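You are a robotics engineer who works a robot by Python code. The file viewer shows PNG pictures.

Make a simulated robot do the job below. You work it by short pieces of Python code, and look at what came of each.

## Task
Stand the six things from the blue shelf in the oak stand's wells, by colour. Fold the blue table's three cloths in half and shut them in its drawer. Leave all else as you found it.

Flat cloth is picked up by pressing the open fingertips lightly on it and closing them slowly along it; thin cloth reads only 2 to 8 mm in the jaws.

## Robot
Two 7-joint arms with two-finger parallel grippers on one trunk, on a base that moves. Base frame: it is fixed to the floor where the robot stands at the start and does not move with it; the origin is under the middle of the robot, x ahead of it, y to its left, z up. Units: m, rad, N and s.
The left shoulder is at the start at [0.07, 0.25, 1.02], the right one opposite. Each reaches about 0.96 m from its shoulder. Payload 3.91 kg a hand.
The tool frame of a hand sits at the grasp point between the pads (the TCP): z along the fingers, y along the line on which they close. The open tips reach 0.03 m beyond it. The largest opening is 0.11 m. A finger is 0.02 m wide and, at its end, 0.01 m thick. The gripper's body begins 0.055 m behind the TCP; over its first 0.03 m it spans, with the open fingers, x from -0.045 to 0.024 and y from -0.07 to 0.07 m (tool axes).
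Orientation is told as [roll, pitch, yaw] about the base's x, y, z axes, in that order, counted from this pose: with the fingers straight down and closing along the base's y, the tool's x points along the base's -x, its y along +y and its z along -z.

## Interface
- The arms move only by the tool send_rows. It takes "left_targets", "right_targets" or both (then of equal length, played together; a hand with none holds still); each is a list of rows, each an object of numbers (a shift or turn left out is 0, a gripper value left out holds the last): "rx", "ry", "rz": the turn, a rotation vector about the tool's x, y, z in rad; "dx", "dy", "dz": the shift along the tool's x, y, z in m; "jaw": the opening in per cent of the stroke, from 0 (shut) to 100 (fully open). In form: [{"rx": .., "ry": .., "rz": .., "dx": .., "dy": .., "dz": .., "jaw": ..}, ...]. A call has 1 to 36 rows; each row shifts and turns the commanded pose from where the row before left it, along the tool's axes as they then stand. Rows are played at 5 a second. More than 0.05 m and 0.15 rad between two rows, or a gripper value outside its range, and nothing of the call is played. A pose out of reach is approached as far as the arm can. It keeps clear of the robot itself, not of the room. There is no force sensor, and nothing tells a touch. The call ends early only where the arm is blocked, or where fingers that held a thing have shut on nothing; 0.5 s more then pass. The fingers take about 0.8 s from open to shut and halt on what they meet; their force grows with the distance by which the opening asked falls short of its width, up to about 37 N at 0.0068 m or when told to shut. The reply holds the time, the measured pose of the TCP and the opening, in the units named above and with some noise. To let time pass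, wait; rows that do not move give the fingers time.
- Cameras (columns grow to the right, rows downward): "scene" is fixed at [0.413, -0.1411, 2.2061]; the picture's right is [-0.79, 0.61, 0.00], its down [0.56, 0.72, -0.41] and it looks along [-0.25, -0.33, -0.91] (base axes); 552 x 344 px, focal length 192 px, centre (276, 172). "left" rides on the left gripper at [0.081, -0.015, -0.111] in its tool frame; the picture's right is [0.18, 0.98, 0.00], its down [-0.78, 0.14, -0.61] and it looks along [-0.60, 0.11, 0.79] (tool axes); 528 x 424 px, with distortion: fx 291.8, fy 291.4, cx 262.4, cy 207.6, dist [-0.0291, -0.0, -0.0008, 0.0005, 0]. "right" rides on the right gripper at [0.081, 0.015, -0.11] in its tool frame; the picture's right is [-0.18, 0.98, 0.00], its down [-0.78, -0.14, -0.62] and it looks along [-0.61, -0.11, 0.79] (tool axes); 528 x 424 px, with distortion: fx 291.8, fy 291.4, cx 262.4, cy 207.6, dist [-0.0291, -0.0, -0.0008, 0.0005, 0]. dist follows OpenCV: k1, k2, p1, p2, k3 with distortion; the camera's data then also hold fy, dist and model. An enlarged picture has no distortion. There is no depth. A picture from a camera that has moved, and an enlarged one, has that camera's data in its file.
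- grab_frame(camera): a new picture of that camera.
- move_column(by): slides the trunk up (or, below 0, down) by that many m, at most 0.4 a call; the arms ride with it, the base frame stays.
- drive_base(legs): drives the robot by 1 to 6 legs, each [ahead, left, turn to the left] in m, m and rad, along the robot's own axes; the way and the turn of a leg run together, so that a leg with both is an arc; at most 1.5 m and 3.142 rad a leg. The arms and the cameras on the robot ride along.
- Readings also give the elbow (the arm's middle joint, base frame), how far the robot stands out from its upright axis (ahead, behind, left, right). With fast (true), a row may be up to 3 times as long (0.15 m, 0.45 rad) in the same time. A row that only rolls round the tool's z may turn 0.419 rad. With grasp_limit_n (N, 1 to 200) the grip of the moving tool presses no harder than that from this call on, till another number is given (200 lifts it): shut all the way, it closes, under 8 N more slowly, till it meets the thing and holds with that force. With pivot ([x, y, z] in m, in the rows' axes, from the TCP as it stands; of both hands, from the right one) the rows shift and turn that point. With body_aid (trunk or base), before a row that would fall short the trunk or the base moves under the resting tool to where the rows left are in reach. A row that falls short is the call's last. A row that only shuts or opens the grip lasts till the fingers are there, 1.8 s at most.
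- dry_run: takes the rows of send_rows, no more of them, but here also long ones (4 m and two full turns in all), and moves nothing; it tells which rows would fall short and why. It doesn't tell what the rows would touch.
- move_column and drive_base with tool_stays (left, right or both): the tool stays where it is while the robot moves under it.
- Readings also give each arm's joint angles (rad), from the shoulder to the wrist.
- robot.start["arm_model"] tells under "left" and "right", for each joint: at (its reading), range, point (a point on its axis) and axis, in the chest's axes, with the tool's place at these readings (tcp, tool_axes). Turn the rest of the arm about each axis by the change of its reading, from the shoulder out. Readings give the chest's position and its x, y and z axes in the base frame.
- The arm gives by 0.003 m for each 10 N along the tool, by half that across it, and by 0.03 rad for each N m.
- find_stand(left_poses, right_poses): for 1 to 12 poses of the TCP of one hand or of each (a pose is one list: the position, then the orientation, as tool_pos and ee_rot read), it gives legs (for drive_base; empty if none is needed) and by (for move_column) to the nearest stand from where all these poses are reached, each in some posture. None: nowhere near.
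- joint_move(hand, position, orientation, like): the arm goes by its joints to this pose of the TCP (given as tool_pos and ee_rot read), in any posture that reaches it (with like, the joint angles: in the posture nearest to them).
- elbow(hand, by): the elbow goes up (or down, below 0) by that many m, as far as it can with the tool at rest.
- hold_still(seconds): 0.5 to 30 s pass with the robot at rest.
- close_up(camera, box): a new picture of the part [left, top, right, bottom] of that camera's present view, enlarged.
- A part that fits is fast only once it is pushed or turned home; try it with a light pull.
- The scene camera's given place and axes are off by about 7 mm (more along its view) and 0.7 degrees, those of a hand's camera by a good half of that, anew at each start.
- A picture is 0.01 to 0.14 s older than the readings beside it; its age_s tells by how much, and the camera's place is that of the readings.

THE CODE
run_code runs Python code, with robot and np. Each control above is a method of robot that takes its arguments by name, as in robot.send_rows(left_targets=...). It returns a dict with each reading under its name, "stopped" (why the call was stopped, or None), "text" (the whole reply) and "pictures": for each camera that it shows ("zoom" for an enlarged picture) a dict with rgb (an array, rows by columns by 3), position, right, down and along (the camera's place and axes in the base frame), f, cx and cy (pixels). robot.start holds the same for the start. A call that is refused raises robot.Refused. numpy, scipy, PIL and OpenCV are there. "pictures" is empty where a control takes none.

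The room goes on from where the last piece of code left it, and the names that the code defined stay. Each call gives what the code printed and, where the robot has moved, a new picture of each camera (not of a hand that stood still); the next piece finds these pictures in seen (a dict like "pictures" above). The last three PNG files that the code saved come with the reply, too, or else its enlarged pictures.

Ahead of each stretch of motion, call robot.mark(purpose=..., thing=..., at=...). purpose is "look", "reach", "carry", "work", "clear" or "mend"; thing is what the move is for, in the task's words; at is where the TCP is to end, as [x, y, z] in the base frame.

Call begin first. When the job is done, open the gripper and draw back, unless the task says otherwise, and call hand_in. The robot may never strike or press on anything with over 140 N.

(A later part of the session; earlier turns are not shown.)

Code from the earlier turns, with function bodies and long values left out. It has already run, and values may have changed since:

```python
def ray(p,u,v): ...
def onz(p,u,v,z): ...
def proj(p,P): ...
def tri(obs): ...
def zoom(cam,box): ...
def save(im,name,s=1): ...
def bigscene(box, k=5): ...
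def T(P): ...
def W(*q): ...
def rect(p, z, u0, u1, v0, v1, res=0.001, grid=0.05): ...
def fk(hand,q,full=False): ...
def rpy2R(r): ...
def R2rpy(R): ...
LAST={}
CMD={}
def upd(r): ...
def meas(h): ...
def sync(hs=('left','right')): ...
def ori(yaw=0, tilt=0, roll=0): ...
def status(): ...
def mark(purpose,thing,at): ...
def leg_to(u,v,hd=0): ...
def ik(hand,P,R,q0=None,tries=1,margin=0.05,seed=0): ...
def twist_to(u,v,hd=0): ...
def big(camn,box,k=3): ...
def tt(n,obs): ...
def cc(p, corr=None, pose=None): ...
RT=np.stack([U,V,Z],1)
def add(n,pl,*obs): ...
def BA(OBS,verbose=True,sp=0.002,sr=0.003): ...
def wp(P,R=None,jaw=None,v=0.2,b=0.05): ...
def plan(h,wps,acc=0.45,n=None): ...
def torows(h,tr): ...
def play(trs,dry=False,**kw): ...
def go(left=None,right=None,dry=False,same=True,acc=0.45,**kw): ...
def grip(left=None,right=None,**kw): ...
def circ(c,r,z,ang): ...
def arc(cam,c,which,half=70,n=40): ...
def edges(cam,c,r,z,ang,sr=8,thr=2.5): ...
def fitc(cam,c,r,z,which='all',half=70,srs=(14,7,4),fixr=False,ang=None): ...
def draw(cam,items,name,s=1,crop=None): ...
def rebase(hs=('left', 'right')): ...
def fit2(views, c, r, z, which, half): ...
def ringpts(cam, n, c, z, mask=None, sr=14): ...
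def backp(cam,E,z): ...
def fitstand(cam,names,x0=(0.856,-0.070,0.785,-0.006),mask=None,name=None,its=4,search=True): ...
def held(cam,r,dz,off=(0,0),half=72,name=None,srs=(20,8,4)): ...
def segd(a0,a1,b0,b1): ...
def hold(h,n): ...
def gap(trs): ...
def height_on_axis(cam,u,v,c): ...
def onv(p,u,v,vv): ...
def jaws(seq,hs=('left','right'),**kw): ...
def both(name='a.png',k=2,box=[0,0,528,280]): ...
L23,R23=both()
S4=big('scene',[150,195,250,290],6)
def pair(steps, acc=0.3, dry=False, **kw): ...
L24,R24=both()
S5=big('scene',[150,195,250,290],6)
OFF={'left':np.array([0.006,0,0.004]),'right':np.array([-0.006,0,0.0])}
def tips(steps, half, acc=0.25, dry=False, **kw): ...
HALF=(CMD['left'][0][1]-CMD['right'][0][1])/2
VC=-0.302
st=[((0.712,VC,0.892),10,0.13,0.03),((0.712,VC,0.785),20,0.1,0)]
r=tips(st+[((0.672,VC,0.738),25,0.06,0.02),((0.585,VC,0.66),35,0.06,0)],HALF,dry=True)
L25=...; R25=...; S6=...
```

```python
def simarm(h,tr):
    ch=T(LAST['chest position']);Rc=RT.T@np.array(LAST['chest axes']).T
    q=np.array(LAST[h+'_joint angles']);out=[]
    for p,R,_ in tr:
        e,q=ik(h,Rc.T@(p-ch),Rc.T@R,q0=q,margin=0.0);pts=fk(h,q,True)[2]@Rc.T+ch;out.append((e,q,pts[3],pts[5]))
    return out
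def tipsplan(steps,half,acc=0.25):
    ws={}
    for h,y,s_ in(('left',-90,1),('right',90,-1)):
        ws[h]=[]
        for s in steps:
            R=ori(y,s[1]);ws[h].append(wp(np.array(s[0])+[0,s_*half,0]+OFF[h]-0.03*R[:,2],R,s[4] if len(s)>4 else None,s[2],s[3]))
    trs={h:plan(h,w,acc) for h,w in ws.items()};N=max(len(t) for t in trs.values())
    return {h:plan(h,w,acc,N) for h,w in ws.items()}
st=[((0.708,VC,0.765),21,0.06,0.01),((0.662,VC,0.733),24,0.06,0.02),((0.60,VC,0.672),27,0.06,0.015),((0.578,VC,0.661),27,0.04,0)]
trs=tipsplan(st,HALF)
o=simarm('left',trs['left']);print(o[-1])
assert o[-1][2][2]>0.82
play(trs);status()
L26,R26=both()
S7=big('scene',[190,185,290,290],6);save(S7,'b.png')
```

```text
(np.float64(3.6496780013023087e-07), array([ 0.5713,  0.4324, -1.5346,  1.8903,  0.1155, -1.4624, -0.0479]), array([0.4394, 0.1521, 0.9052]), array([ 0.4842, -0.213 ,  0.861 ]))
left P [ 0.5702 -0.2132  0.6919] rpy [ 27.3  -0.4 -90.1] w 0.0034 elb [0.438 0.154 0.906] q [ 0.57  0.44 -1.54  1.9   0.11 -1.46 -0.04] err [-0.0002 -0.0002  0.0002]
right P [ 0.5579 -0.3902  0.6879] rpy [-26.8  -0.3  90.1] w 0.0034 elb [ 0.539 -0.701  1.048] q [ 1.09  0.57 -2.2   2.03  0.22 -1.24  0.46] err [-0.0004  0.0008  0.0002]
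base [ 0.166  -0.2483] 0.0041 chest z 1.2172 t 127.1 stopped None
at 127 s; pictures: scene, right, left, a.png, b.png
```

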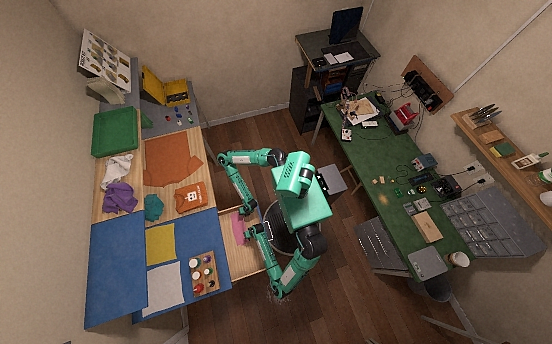

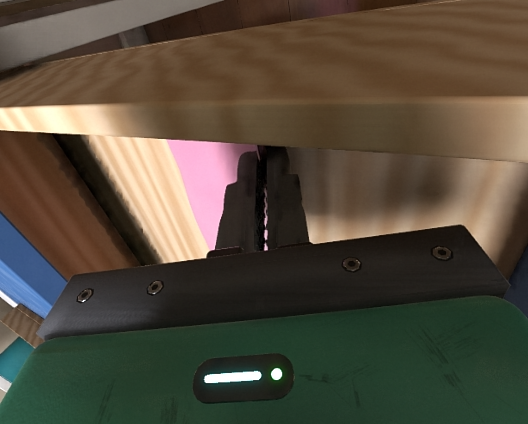

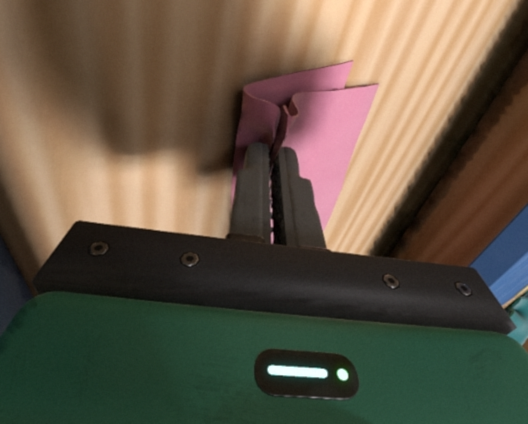

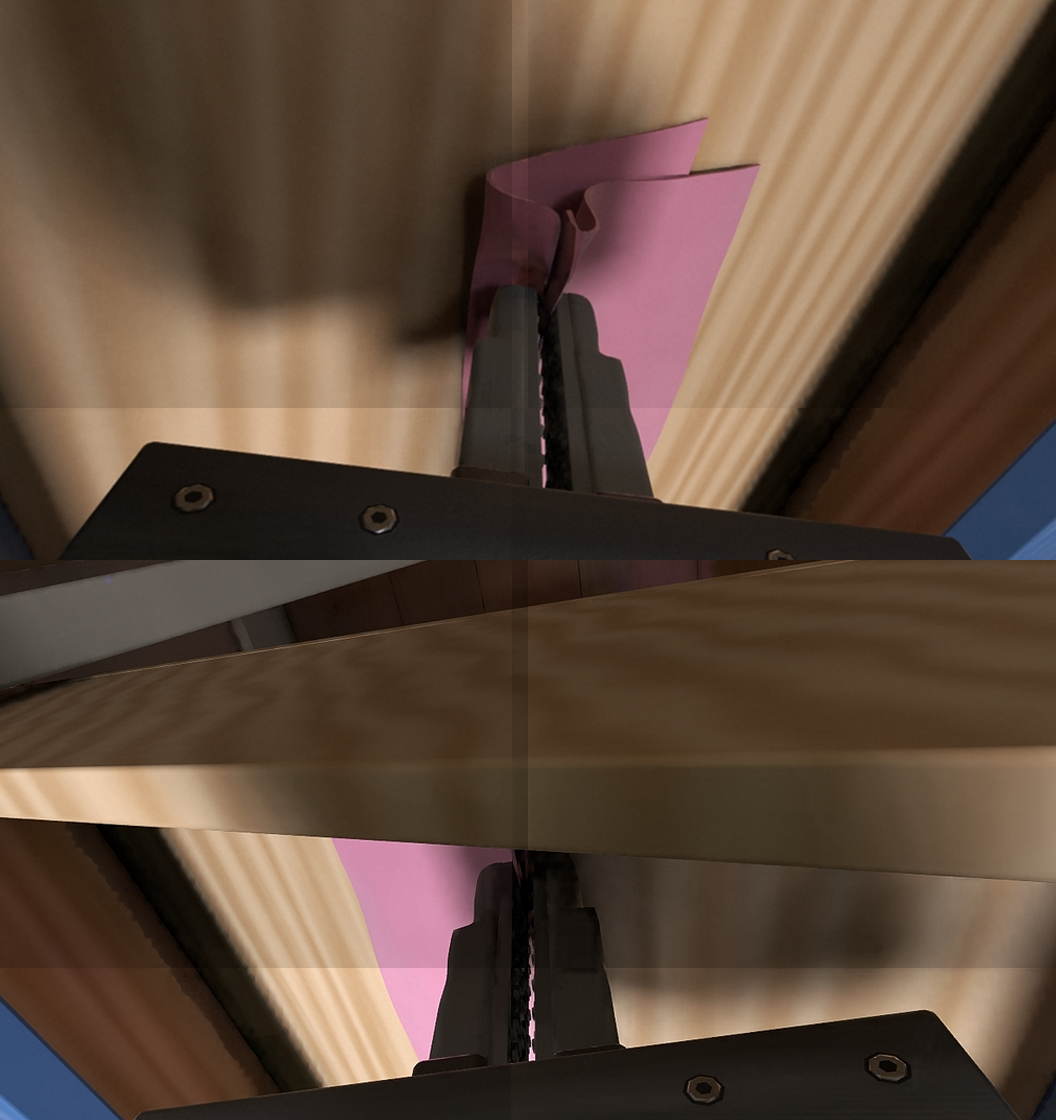

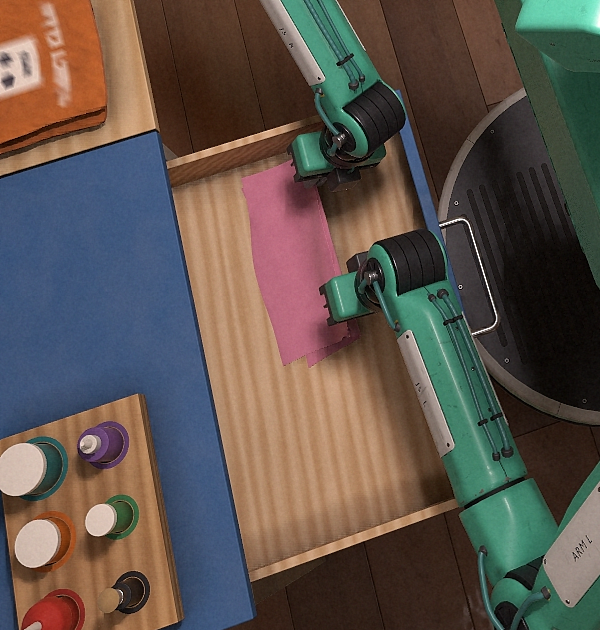

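```python
save(np.hstack([rect(cc(L26),0.649,0.50,0.76,-0.47,-0.12,0.0005),rect(cc(S7),0.646,0.50,0.76,-0.47,-0.12,0.0005)]),'a.png')
z=zoom('left',[220,50,390,185]);save(z,'b.png',2)
```

```text
at 127 s; pictures: a.png, b.png
```

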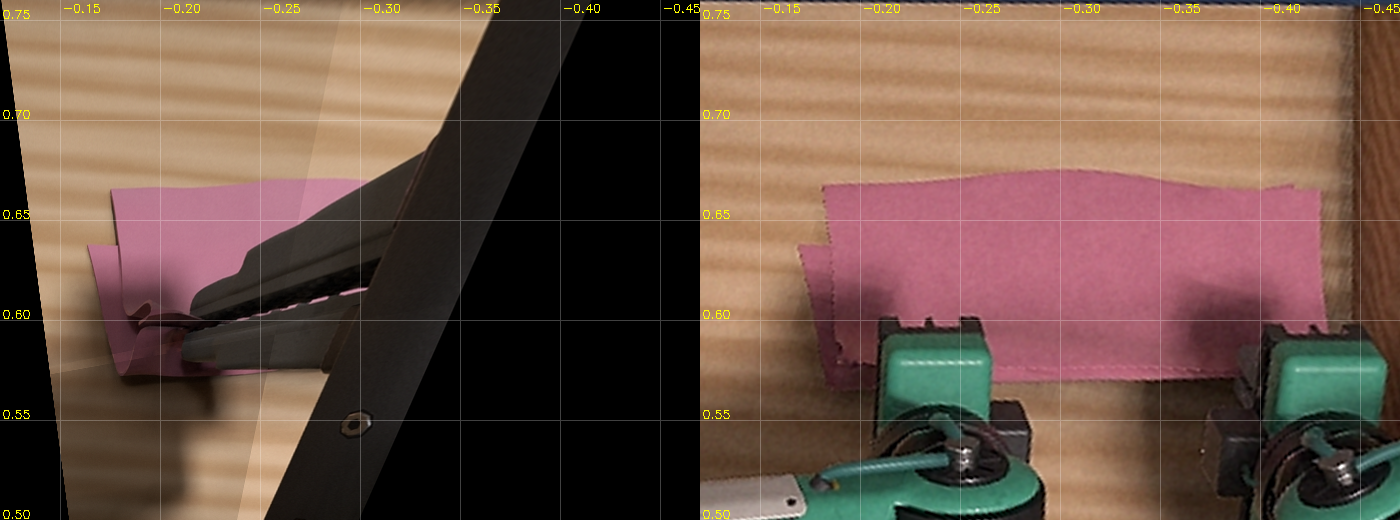

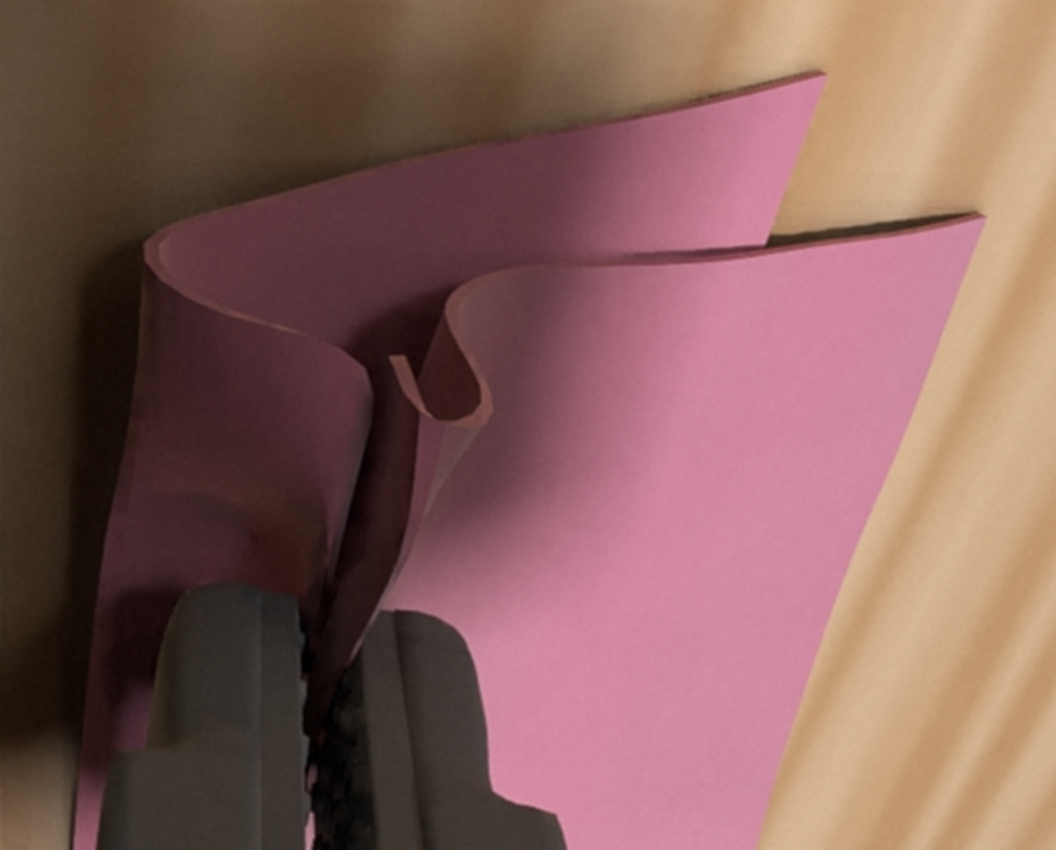

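```python
st=[((0.555,VC,0.662),3,0.06,0.01),((0.535,VC,0.662),0,0.05,0.01),((0.508,VC,0.662),0,0.05,0)]
trs=tipsplan(st,HALF)
o=simarm('left',trs['left']);print(o[-1]);assert o[-1][2][2]>0.82
r=play(dict(trs),dry=True)
if 'every row is in reach' in r['text']:
    mark('work','pink cloth (fold)',[0.51,VC+HALF,0.695])
    play(trs);status()
    L27=big('left',[0,0,528,280],2);S8=big('scene',[190,185,290,290],6)
    save(np.hstack([rect(cc(L27),0.649,0.43,0.70,-0.47,-0.12,0.0005),rect(cc(S8),0.646,0.43,0.70,-0.47,-0.12,0.0005)]),'a.png')
    z=zoom('left',[200,40,400,200]);save(z,'b.png',2)
```

```text
(np.float64(4.546435934689609e-07), array([ 0.5685,  0.4251, -1.4265,  1.8951,  0.6223, -1.5641, -0.1697]), array([0.4401, 0.1495, 0.9047]), array([ 0.5141, -0.213 ,  0.886 ]))
17 rows; dry: every row is in reach
left P [ 0.514  -0.2135  0.6964] rpy [  0.2  -0.1 -89.8] w 0.0034 elb [0.437 0.149 0.904] q [ 0.56  0.43 -1.42  1.91  0.61 -1.57 -0.17] err [-0.     -0.0005  0.0004]
right P [ 0.5013 -0.3905  0.6926] rpy [-0.2 -0.4 90.1] w 0.0034 elb [ 0.552 -0.703  1.077] q [ 1.18  0.58 -2.2   2.04  0.79 -1.06  0.22] err [-0.0007  0.0005  0.0006]
base [ 0.166  -0.2483] 0.0041 chest z 1.2174 t 131.0 stopped None
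at 131 s; pictures: scene, right, left, a.png, b.png
```

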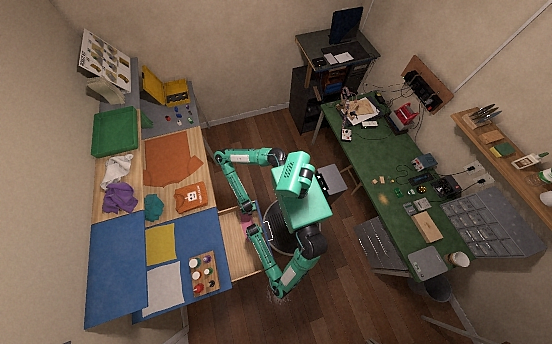

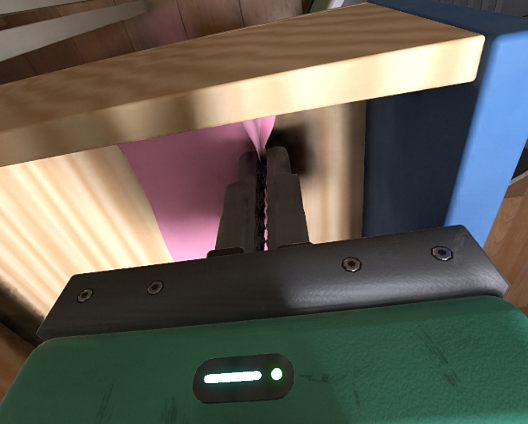

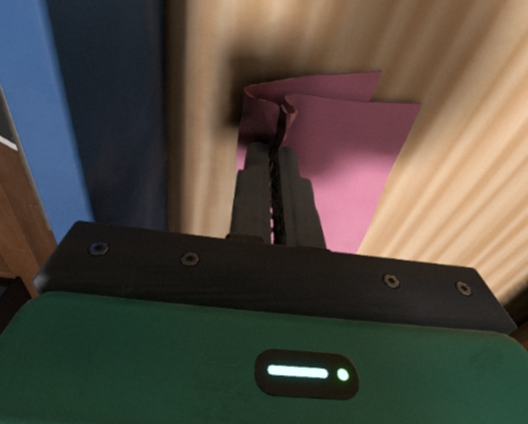

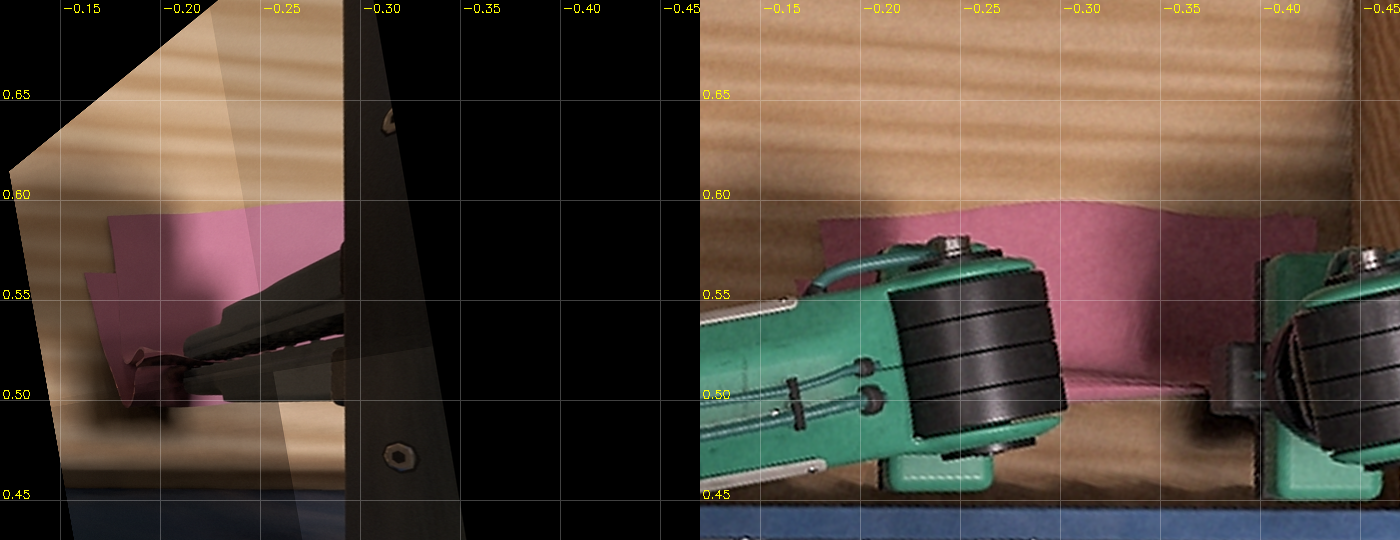

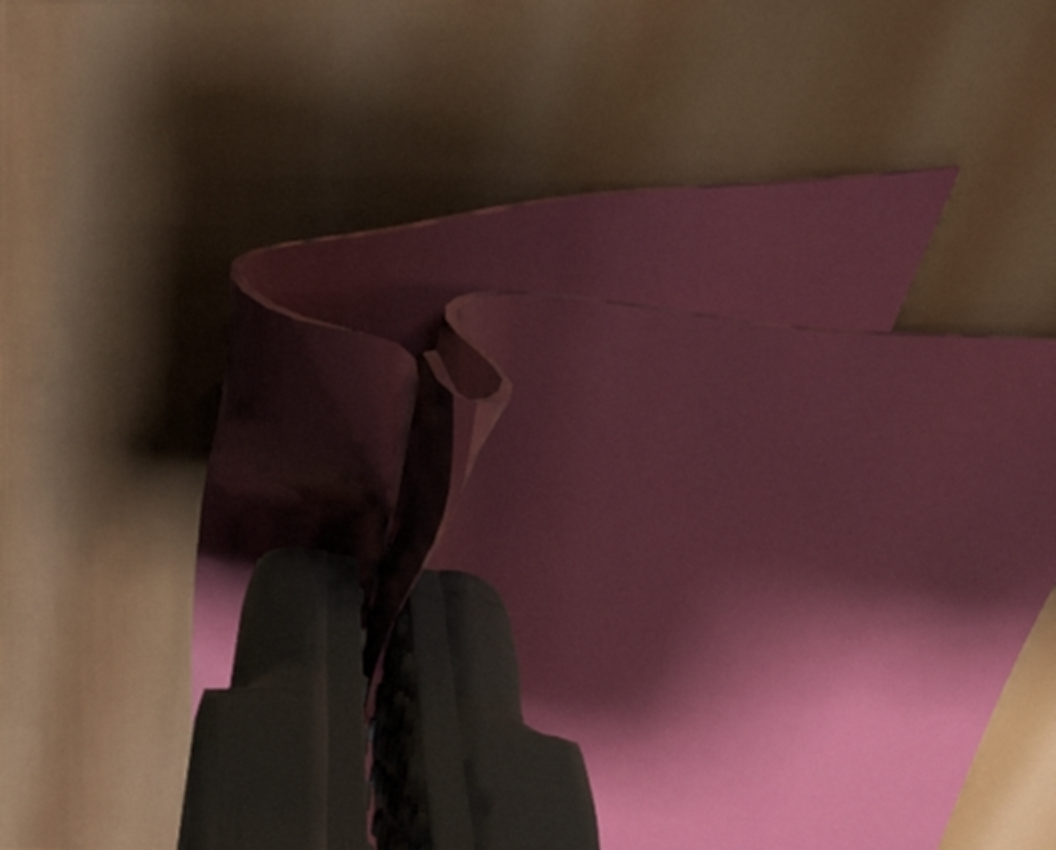

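```python
a=cc(L23);b=cc(R23)
print('L near',T(onz(a,97,75,0.763)),'far',T(onz(a,937,257,0.763)),'tcp',L23['tool'][0])
print('R far',T(onz(b,132,821-560,0.758)),'near',T(onz(b,958,682-560,0.758)),'tcp',R23['tool'][0])
for cam,qs in((L24,[(511,98),(591,117)]),(R24,[(555,686-560),(509,669-560)]),(L25,[(436,60),(472,106)]),(R25,[(611,674-560),(593,664-560)])):
    P,R=cam['tool'];tip=P+0.03*R[:,2]
    for dz in(0.09,0.11): print(cam['name'],dz,[(T(onz(cc(cam),*q,tip[2]-dz))-tip).round(3) for q in qs])
save(np.hstack([S5['rgb'][80:330,200:380],S6['rgb'][150:400,130:310]]),'a.png',3)
```

```text
L near [ 0.796  -0.2194  0.763 ] far [ 0.9926 -0.2254  0.763 ] tcp [ 0.896  -0.2609  0.7931]
R far [ 0.9788 -0.4756  0.758 ] near [ 0.7829 -0.4709  0.758 ] tcp [ 0.884  -0.437   0.7878]
left 0.09 [array([-0.014,  0.036, -0.09 ]), array([ 0.015,  0.035, -0.09 ])]
left 0.11 [array([-0.014,  0.033, -0.11 ]), array([ 0.018,  0.032, -0.11 ])]
right 0.09 [array([-0.015, -0.028, -0.09 ]), array([-0.   , -0.037, -0.09 ])]
right 0.11 [array([-0.016, -0.024, -0.11 ]), array([ 0.001, -0.033, -0.11 ])]
left 0.09 [array([-0.008,  0.045, -0.09 ]), array([ 0.005,  0.033, -0.09 ])]
left 0.11 [array([-0.004,  0.042, -0.11 ]), array([ 0.011,  0.029, -0.11 ])]
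right 0.09 [array([-0.003, -0.03 , -0.09 ]), array([ 0.003, -0.034, -0.09 ])]
right 0.11 [array([ 0.002, -0.026, -0.11 ]), array([ 0.009, -0.03 , -0.11 ])]
at 131 s; pictures: a.png
```

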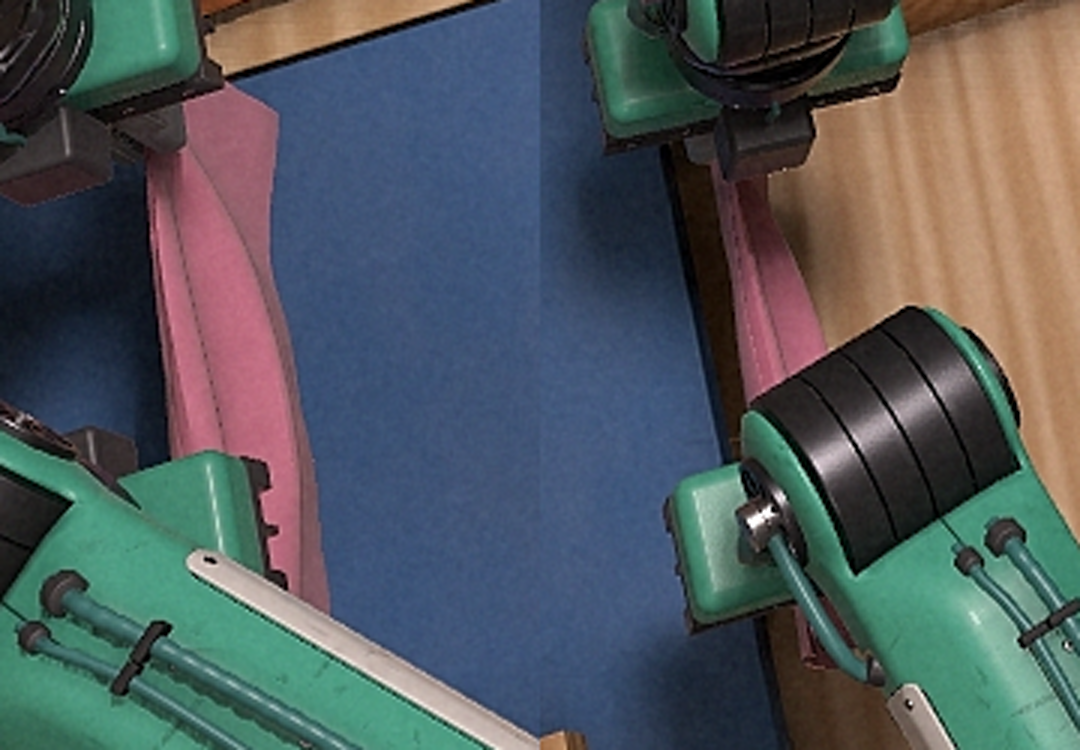

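```python
mark('clear','pink cloth',[0.53,VC+HALF,0.85])
grip(17,17)
st=[((0.492,VC,0.662),0,0.03,0.005),((0.490,VC,0.70),0,0.06,0.015),((0.53,VC,0.80),0,0.15,0)]
trs=tipsplan(st,HALF)
r=play(dict(trs),dry=True)
if 'every row is in reach' in r['text']:
    play(trs);status()
    L28=big('left',[0,0,528,280],2);R28=big('right',[0,0,528,280],2)
    save(np.hstack([rect(cc(L28),0.650,0.43,0.70,-0.47,-0.12,0.0005),rect(cc(R28),0.646,0.43,0.70,-0.47,-0.12,0.0005)]),'a.png')
    z=zoom('left',[130,20,400,200]);save(z,'b.png',2)
```

```text
12 rows; dry: every row is in reach
left P [ 0.5355 -0.2128  0.8344] rpy [  0.1   0.  -89.7] w 0.0185 elb [0.504 0.151 0.959] q [ 0.79  0.43 -1.36  2.12  0.88 -1.78 -0.03] err [-0.0005  0.0002  0.0004]
right P [ 0.5238 -0.3912  0.8298] rpy [ 0.   0.1 90.1] w 0.0182 elb [ 0.562 -0.729  1.166] q [ 1.44  0.66 -2.1   2.27  1.07 -1.2   0.17] err [-0.0002 -0.0002 -0.0002]
base [ 0.166  -0.2483] 0.0061 chest z 1.2172 t 134.9 stopped None
at 135 s; pictures: scene, right, left, a.png, b.png
```

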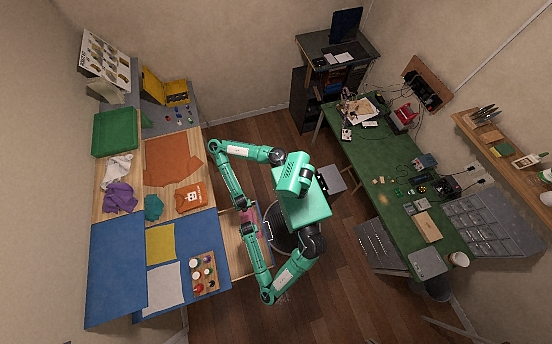

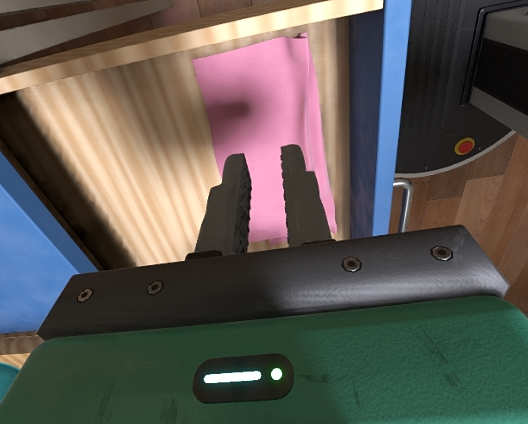

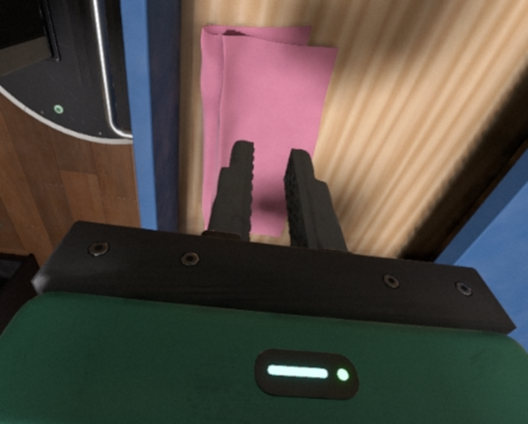

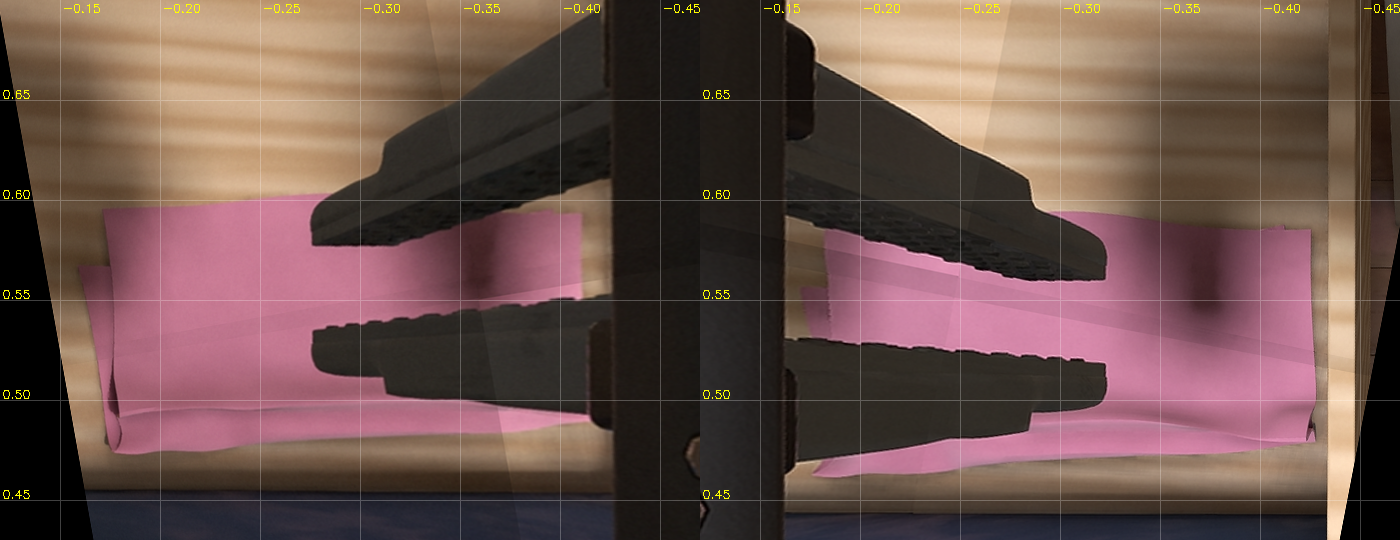

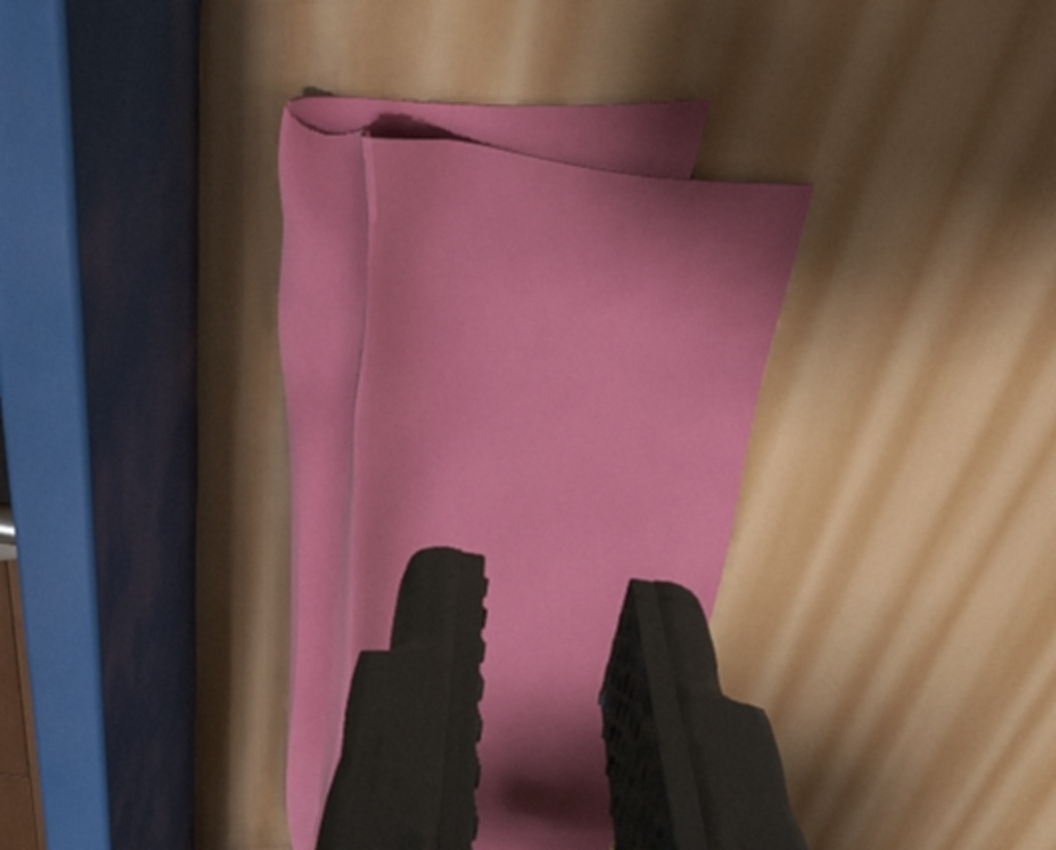

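```python
save(np.vstack([L28['rgb'],R28['rgb']]),'a.png')
S9=big('scene',[205,190,285,290],6)
save(np.hstack([rect(cc(L28),0.640,0.44,0.64,-0.30,-0.13,0.0003,0.01),rect(cc(R28),0.637,0.44,0.64,-0.46,-0.29,0.0003,0.01)]),'b.png')
```

```text
at 135 s; pictures: a.png, b.png
```

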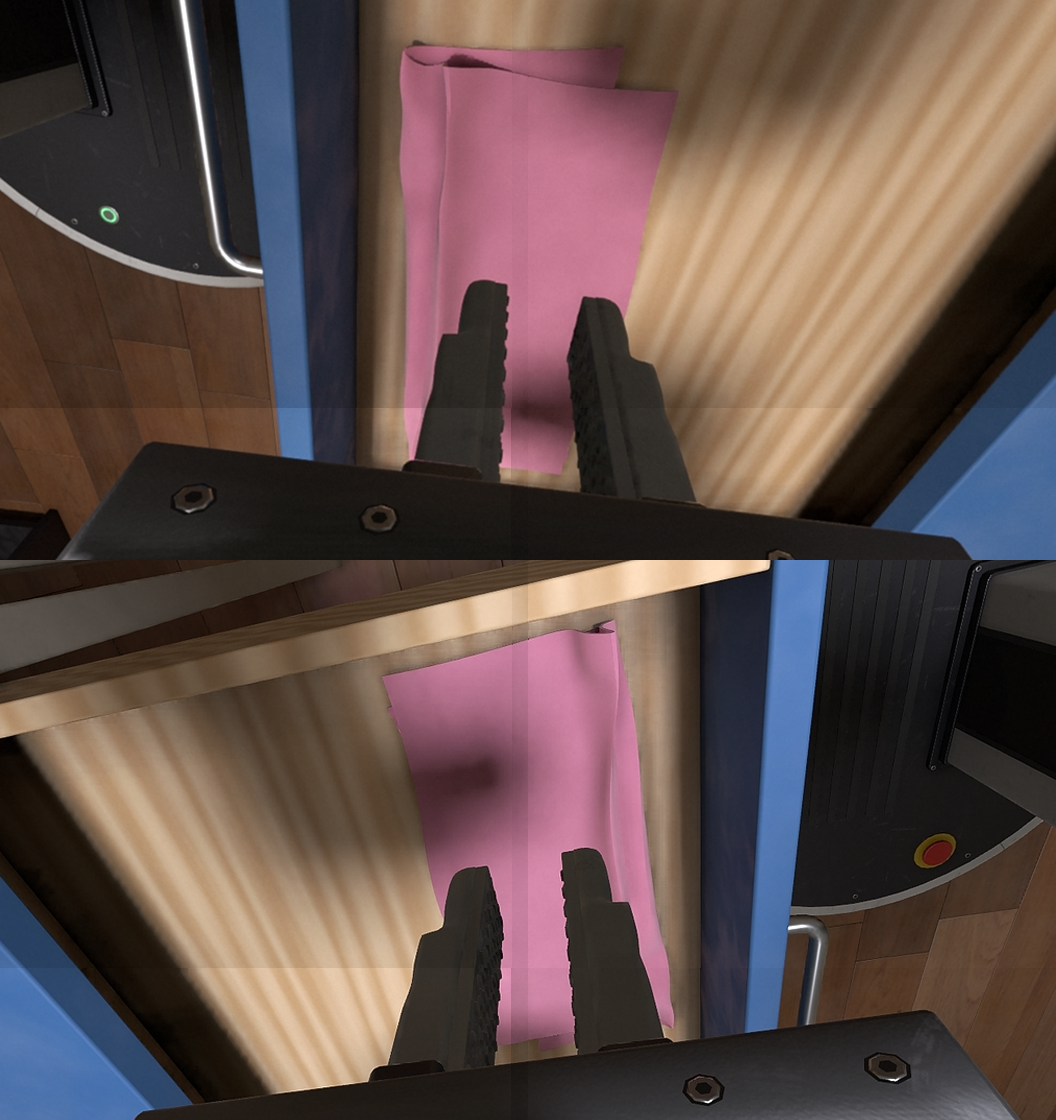

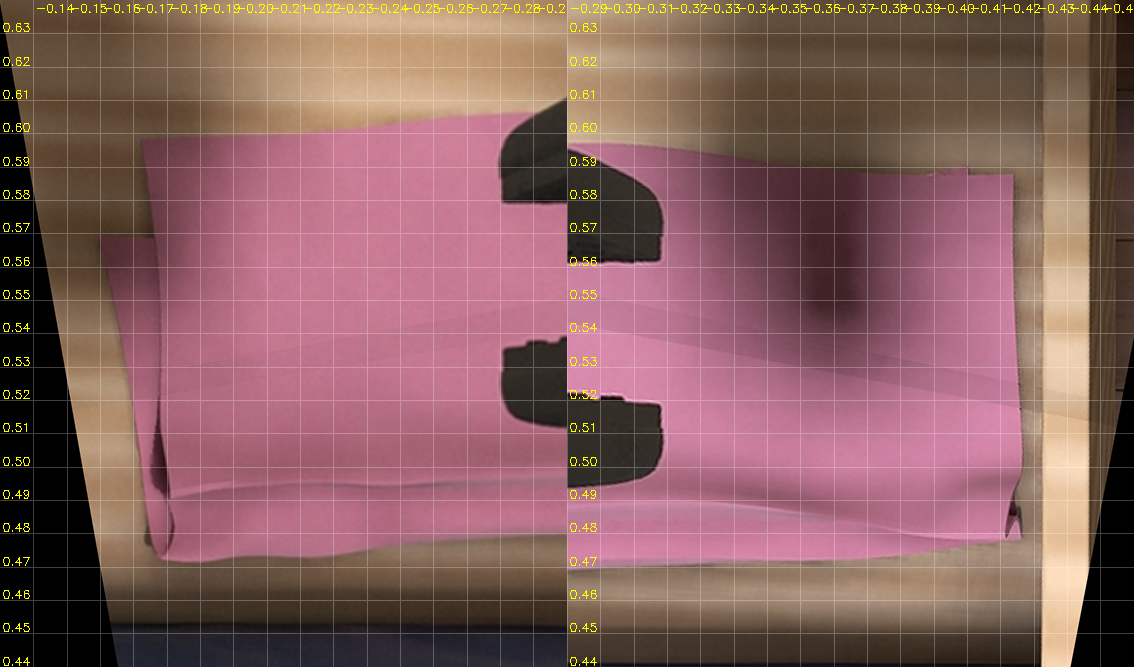

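```python
rebase(['left'])
mark('mend','pink cloth (left corner)',[0.586,-0.187,0.669])
lw=[wp((0.586,-0.187,0.71),v=0.15,b=0.025),wp((0.586,-0.187,0.682),v=0.08,b=0.002),wp((0.586,-0.187,0.669),v=0.025)]
o=simarm('left',plan('left',lw));print(o[-1])
go(lw,None);status()
z=zoom('left',[190,60,400,230]);save(z,'b.png',2)
```

```text
(np.float64(2.8774178268454483e-07), array([ 0.6814,  0.4476, -1.4562,  1.7154,  0.7375, -1.4131, -0.2832]), array([0.4717, 0.1578, 0.9317]), array([ 0.586, -0.187,  0.859]))
left P [ 0.5874 -0.1873  0.6724] rpy [  0.1   0.  -89.8] w 0.0185 elb [0.47  0.158 0.932] q [ 0.68  0.45 -1.44  1.73  0.73 -1.42 -0.28] err [ 0.0014 -0.0003  0.0034]
right P [ 0.5234 -0.3911  0.83  ] rpy [ 0.   0.1 90.1] w 0.0182 elb [ 0.562 -0.729  1.166] q [ 1.44  0.66 -2.1   2.27  1.07 -1.2   0.17] err [-0.0006 -0.0001 -0.    ]
base [ 0.166  -0.2483] 0.0061 chest z 1.2175 t 137.2 stopped None
at 137 s; pictures: scene, left, b.png
```

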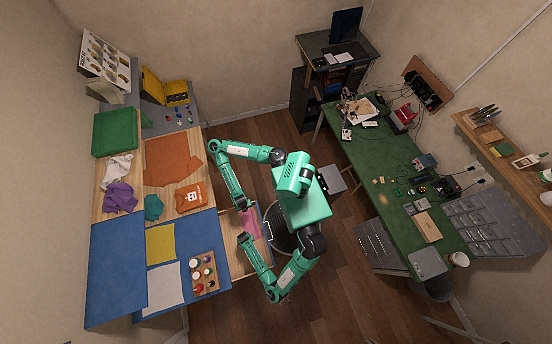

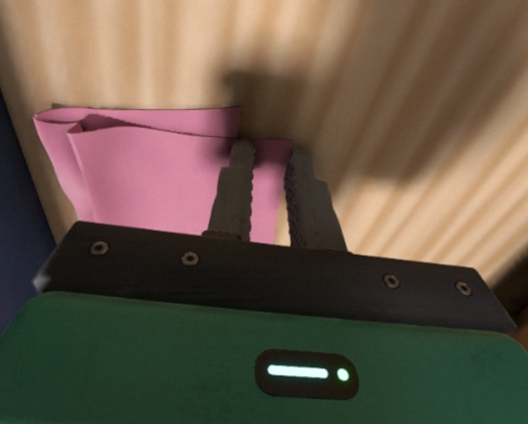

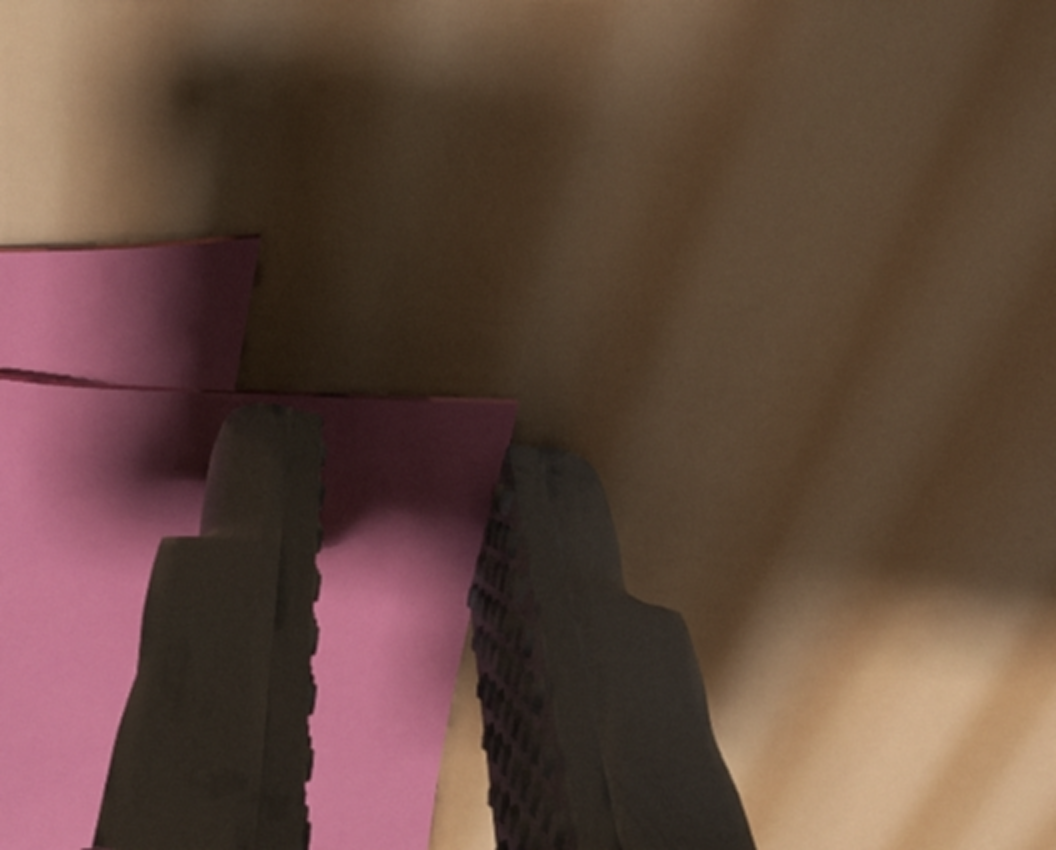

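```python
grip(0,None,grasp_limit_n=25);status()
z=zoom('left',[190,60,400,230]);save(z,'b.png',2)
```

```text
left P [ 0.5869 -0.1877  0.6722] rpy [  0.   -0.4 -90.1] w 0.0 elb [0.469 0.159 0.932] q [ 0.68  0.45 -1.44  1.73  0.74 -1.42 -0.29] err [ 0.0009 -0.0007  0.0032]
right P [ 0.5236 -0.3911  0.8299] rpy [ 0.   0.1 90.1] w 0.0182 elb [ 0.562 -0.729  1.166] q [ 1.44  0.66 -2.1   2.27  1.07 -1.2   0.17] err [-0.0004 -0.0001 -0.0001]
base [ 0.166  -0.2483] 0.0041 chest z 1.2173 t 142.4 stopped None
at 142 s; pictures: scene, left, b.png
```

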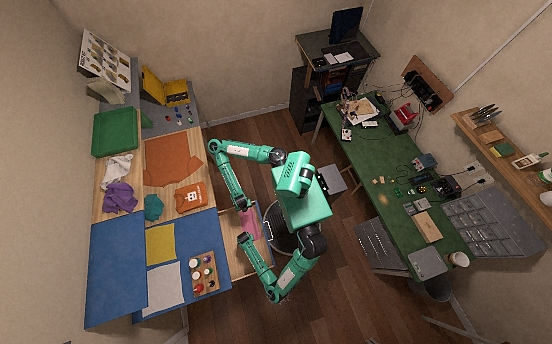

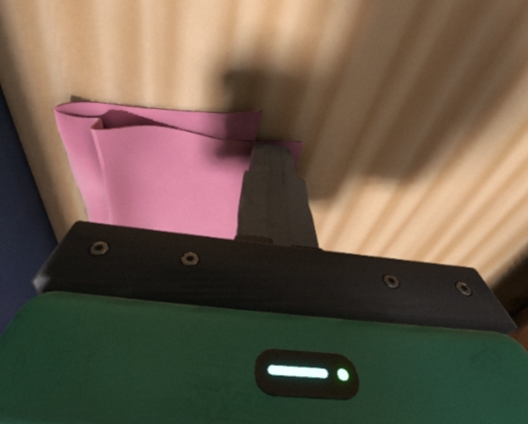

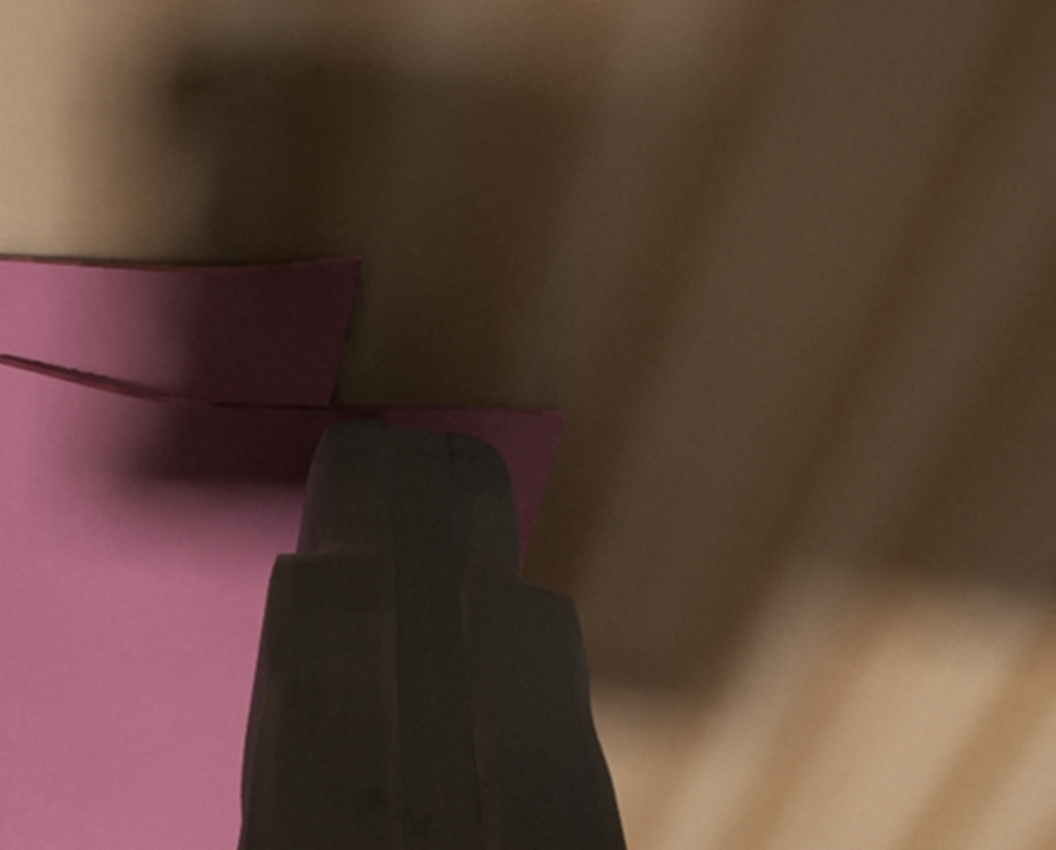

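```python
mark('mend','pink cloth (left corner)',[0.59,-0.19,0.68])
P,R=CMD['left']
go([wp(P+[0,0,0.009],v=0.04,b=0.003),wp(P+[0.003,-0.003,0.014],ori(-90,-3),jaw=22,v=0.03)]);status()
L29=big('left',[0,60,420,280],2.5)
save(rect(cc(L29),0.6415,0.45,0.63,-0.26,-0.14,0.0002,0.01),'b.png')
```

```text
left P [ 0.5895 -0.1902  0.6826] rpy [ -3.    0.  -90.1] w 0.0244 elb [0.476 0.155 0.935] q [ 0.69  0.44 -1.42  1.72  0.8  -1.46 -0.3 ] err [ 0.0005 -0.0002 -0.0004]
right P [ 0.5238 -0.3911  0.8299] rpy [ 0.   0.1 90.1] w 0.0182 elb [ 0.562 -0.729  1.166] q [ 1.44  0.66 -2.1   2.27  1.07 -1.2   0.17] err [-0.0002 -0.0001 -0.0001]
base [ 0.166  -0.2483] 0.0041 chest z 1.2172 t 143.9 stopped None
at 144 s; pictures: scene, left, b.png
```

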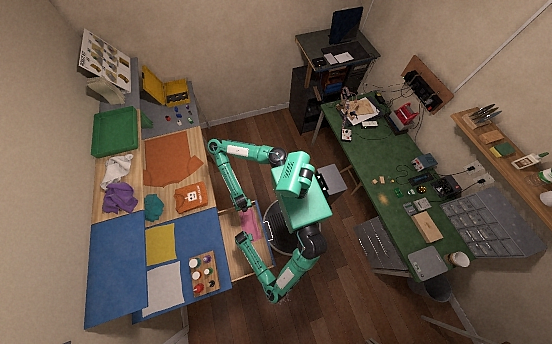

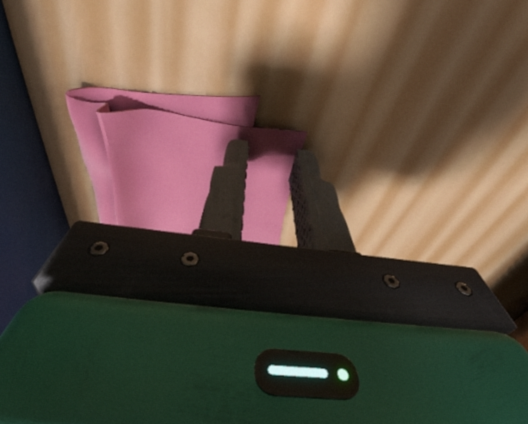

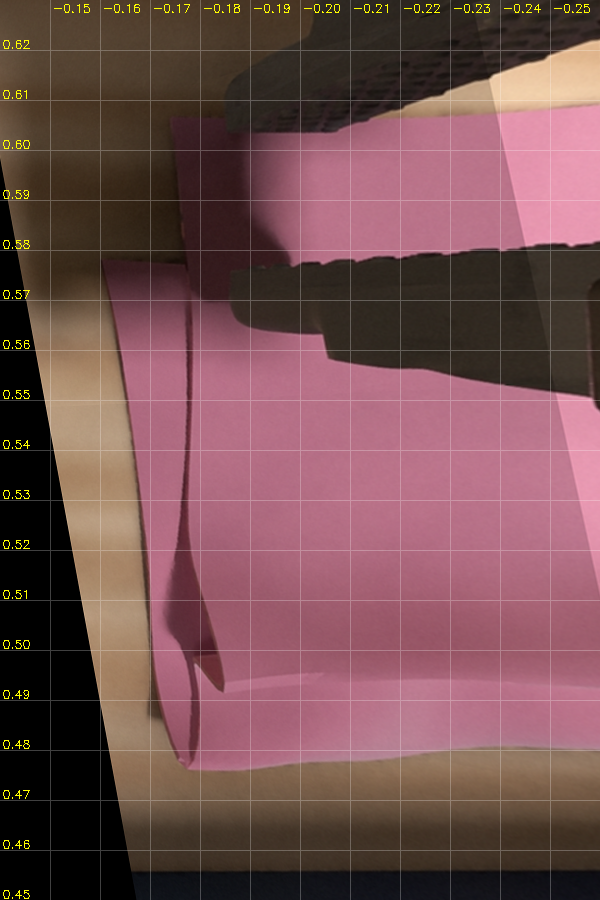

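```python
P,R=CMD['left']
go([wp((P[0]+0.0005,P[1],0.6695),v=0.03)]);status()
grip(0,None,grasp_limit_n=25);print(LAST['left_width'])
z=zoom('left',[190,60,400,230]);save(z,'b.png',2)
```

```text
left P [ 0.5905 -0.1906  0.6726] rpy [ -2.8   0.1 -90.1] w 0.0241 elb [0.473 0.152 0.932] q [ 0.68  0.43 -1.43  1.69  0.79 -1.44 -0.32] err [ 0.001  -0.0006  0.0031]
right P [ 0.5232 -0.391   0.8301] rpy [ 0.   0.1 90.1] w 0.0182 elb [ 0.562 -0.729  1.166] q [ 1.44  0.66 -2.1   2.27  1.07 -1.2   0.17] err [-0.0008  0.      0.0001]
base [ 0.166  -0.2483] 0.0061 chest z 1.2176 t 144.7 stopped None
0.0
at 150 s; pictures: scene, left, b.png
```

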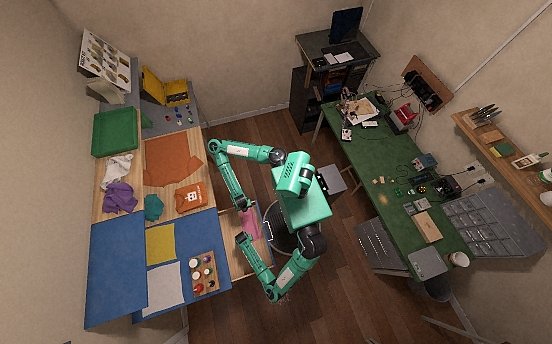

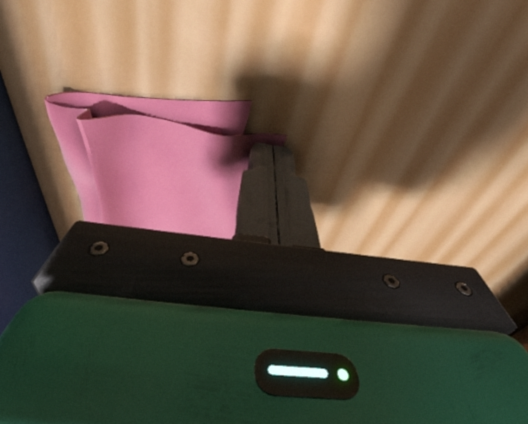

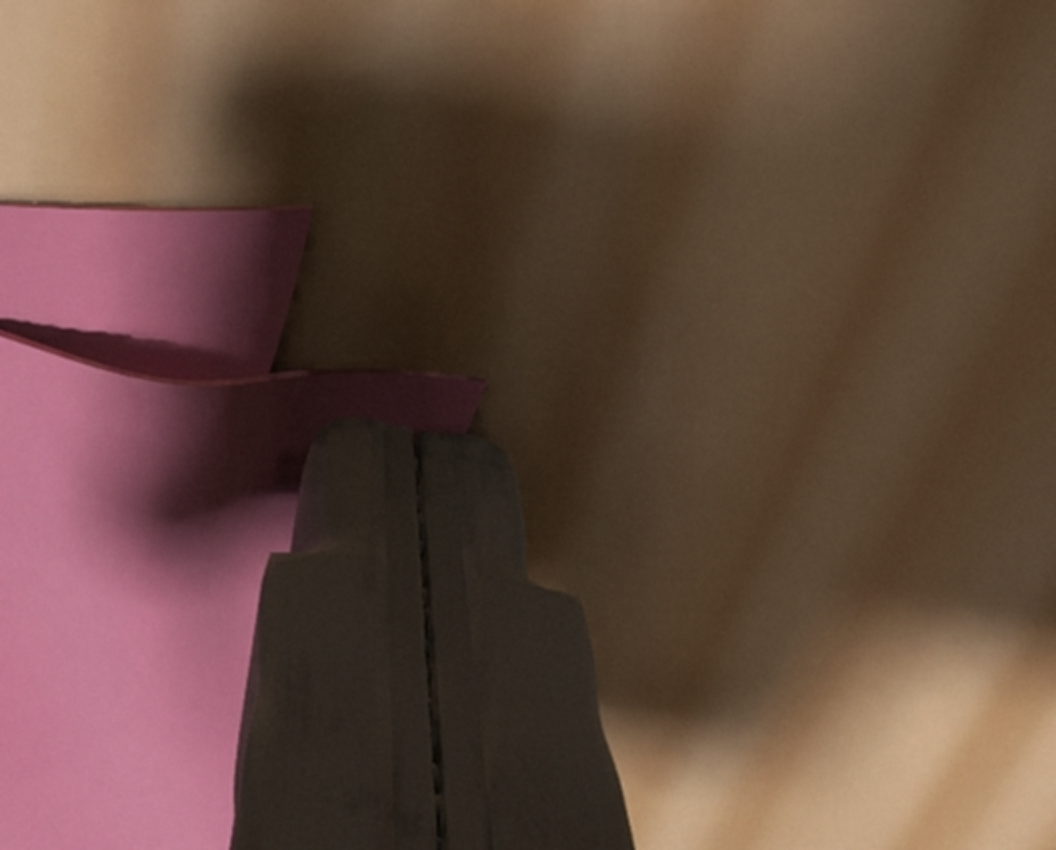

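```python
status()
L30=big('left',[0,60,420,280],2.5)
save(rect(cc(L30),0.6415,0.44,0.62,-0.26,-0.14,0.0002,0.01),'b.png')
R30=big('right',[130,0,400,260],3);save(R30,'a.png')
S10=big('scene',[215,195,275,260],6);save(S10,'c.png',2)
```

```text
left P [ 0.5914 -0.1907  0.672 ] rpy [ -2.7   0.2 -90.1] w 0.0 elb [0.475 0.152 0.932] q [ 0.69  0.43 -1.43  1.69  0.79 -1.44 -0.32] err [ 0.0019 -0.0007  0.0025]
right P [ 0.5238 -0.391   0.8298] rpy [ 0.   0.1 90.1] w 0.0182 elb [ 0.562 -0.729  1.166] q [ 1.44  0.66 -2.1   2.27  1.07 -1.2   0.17] err [-0.0002 -0.     -0.0002]
base [ 0.166  -0.2483] 0.0041 chest z 1.2175 t 149.9 stopped None
at 150 s; pictures: b.png, a.png, c.png
```

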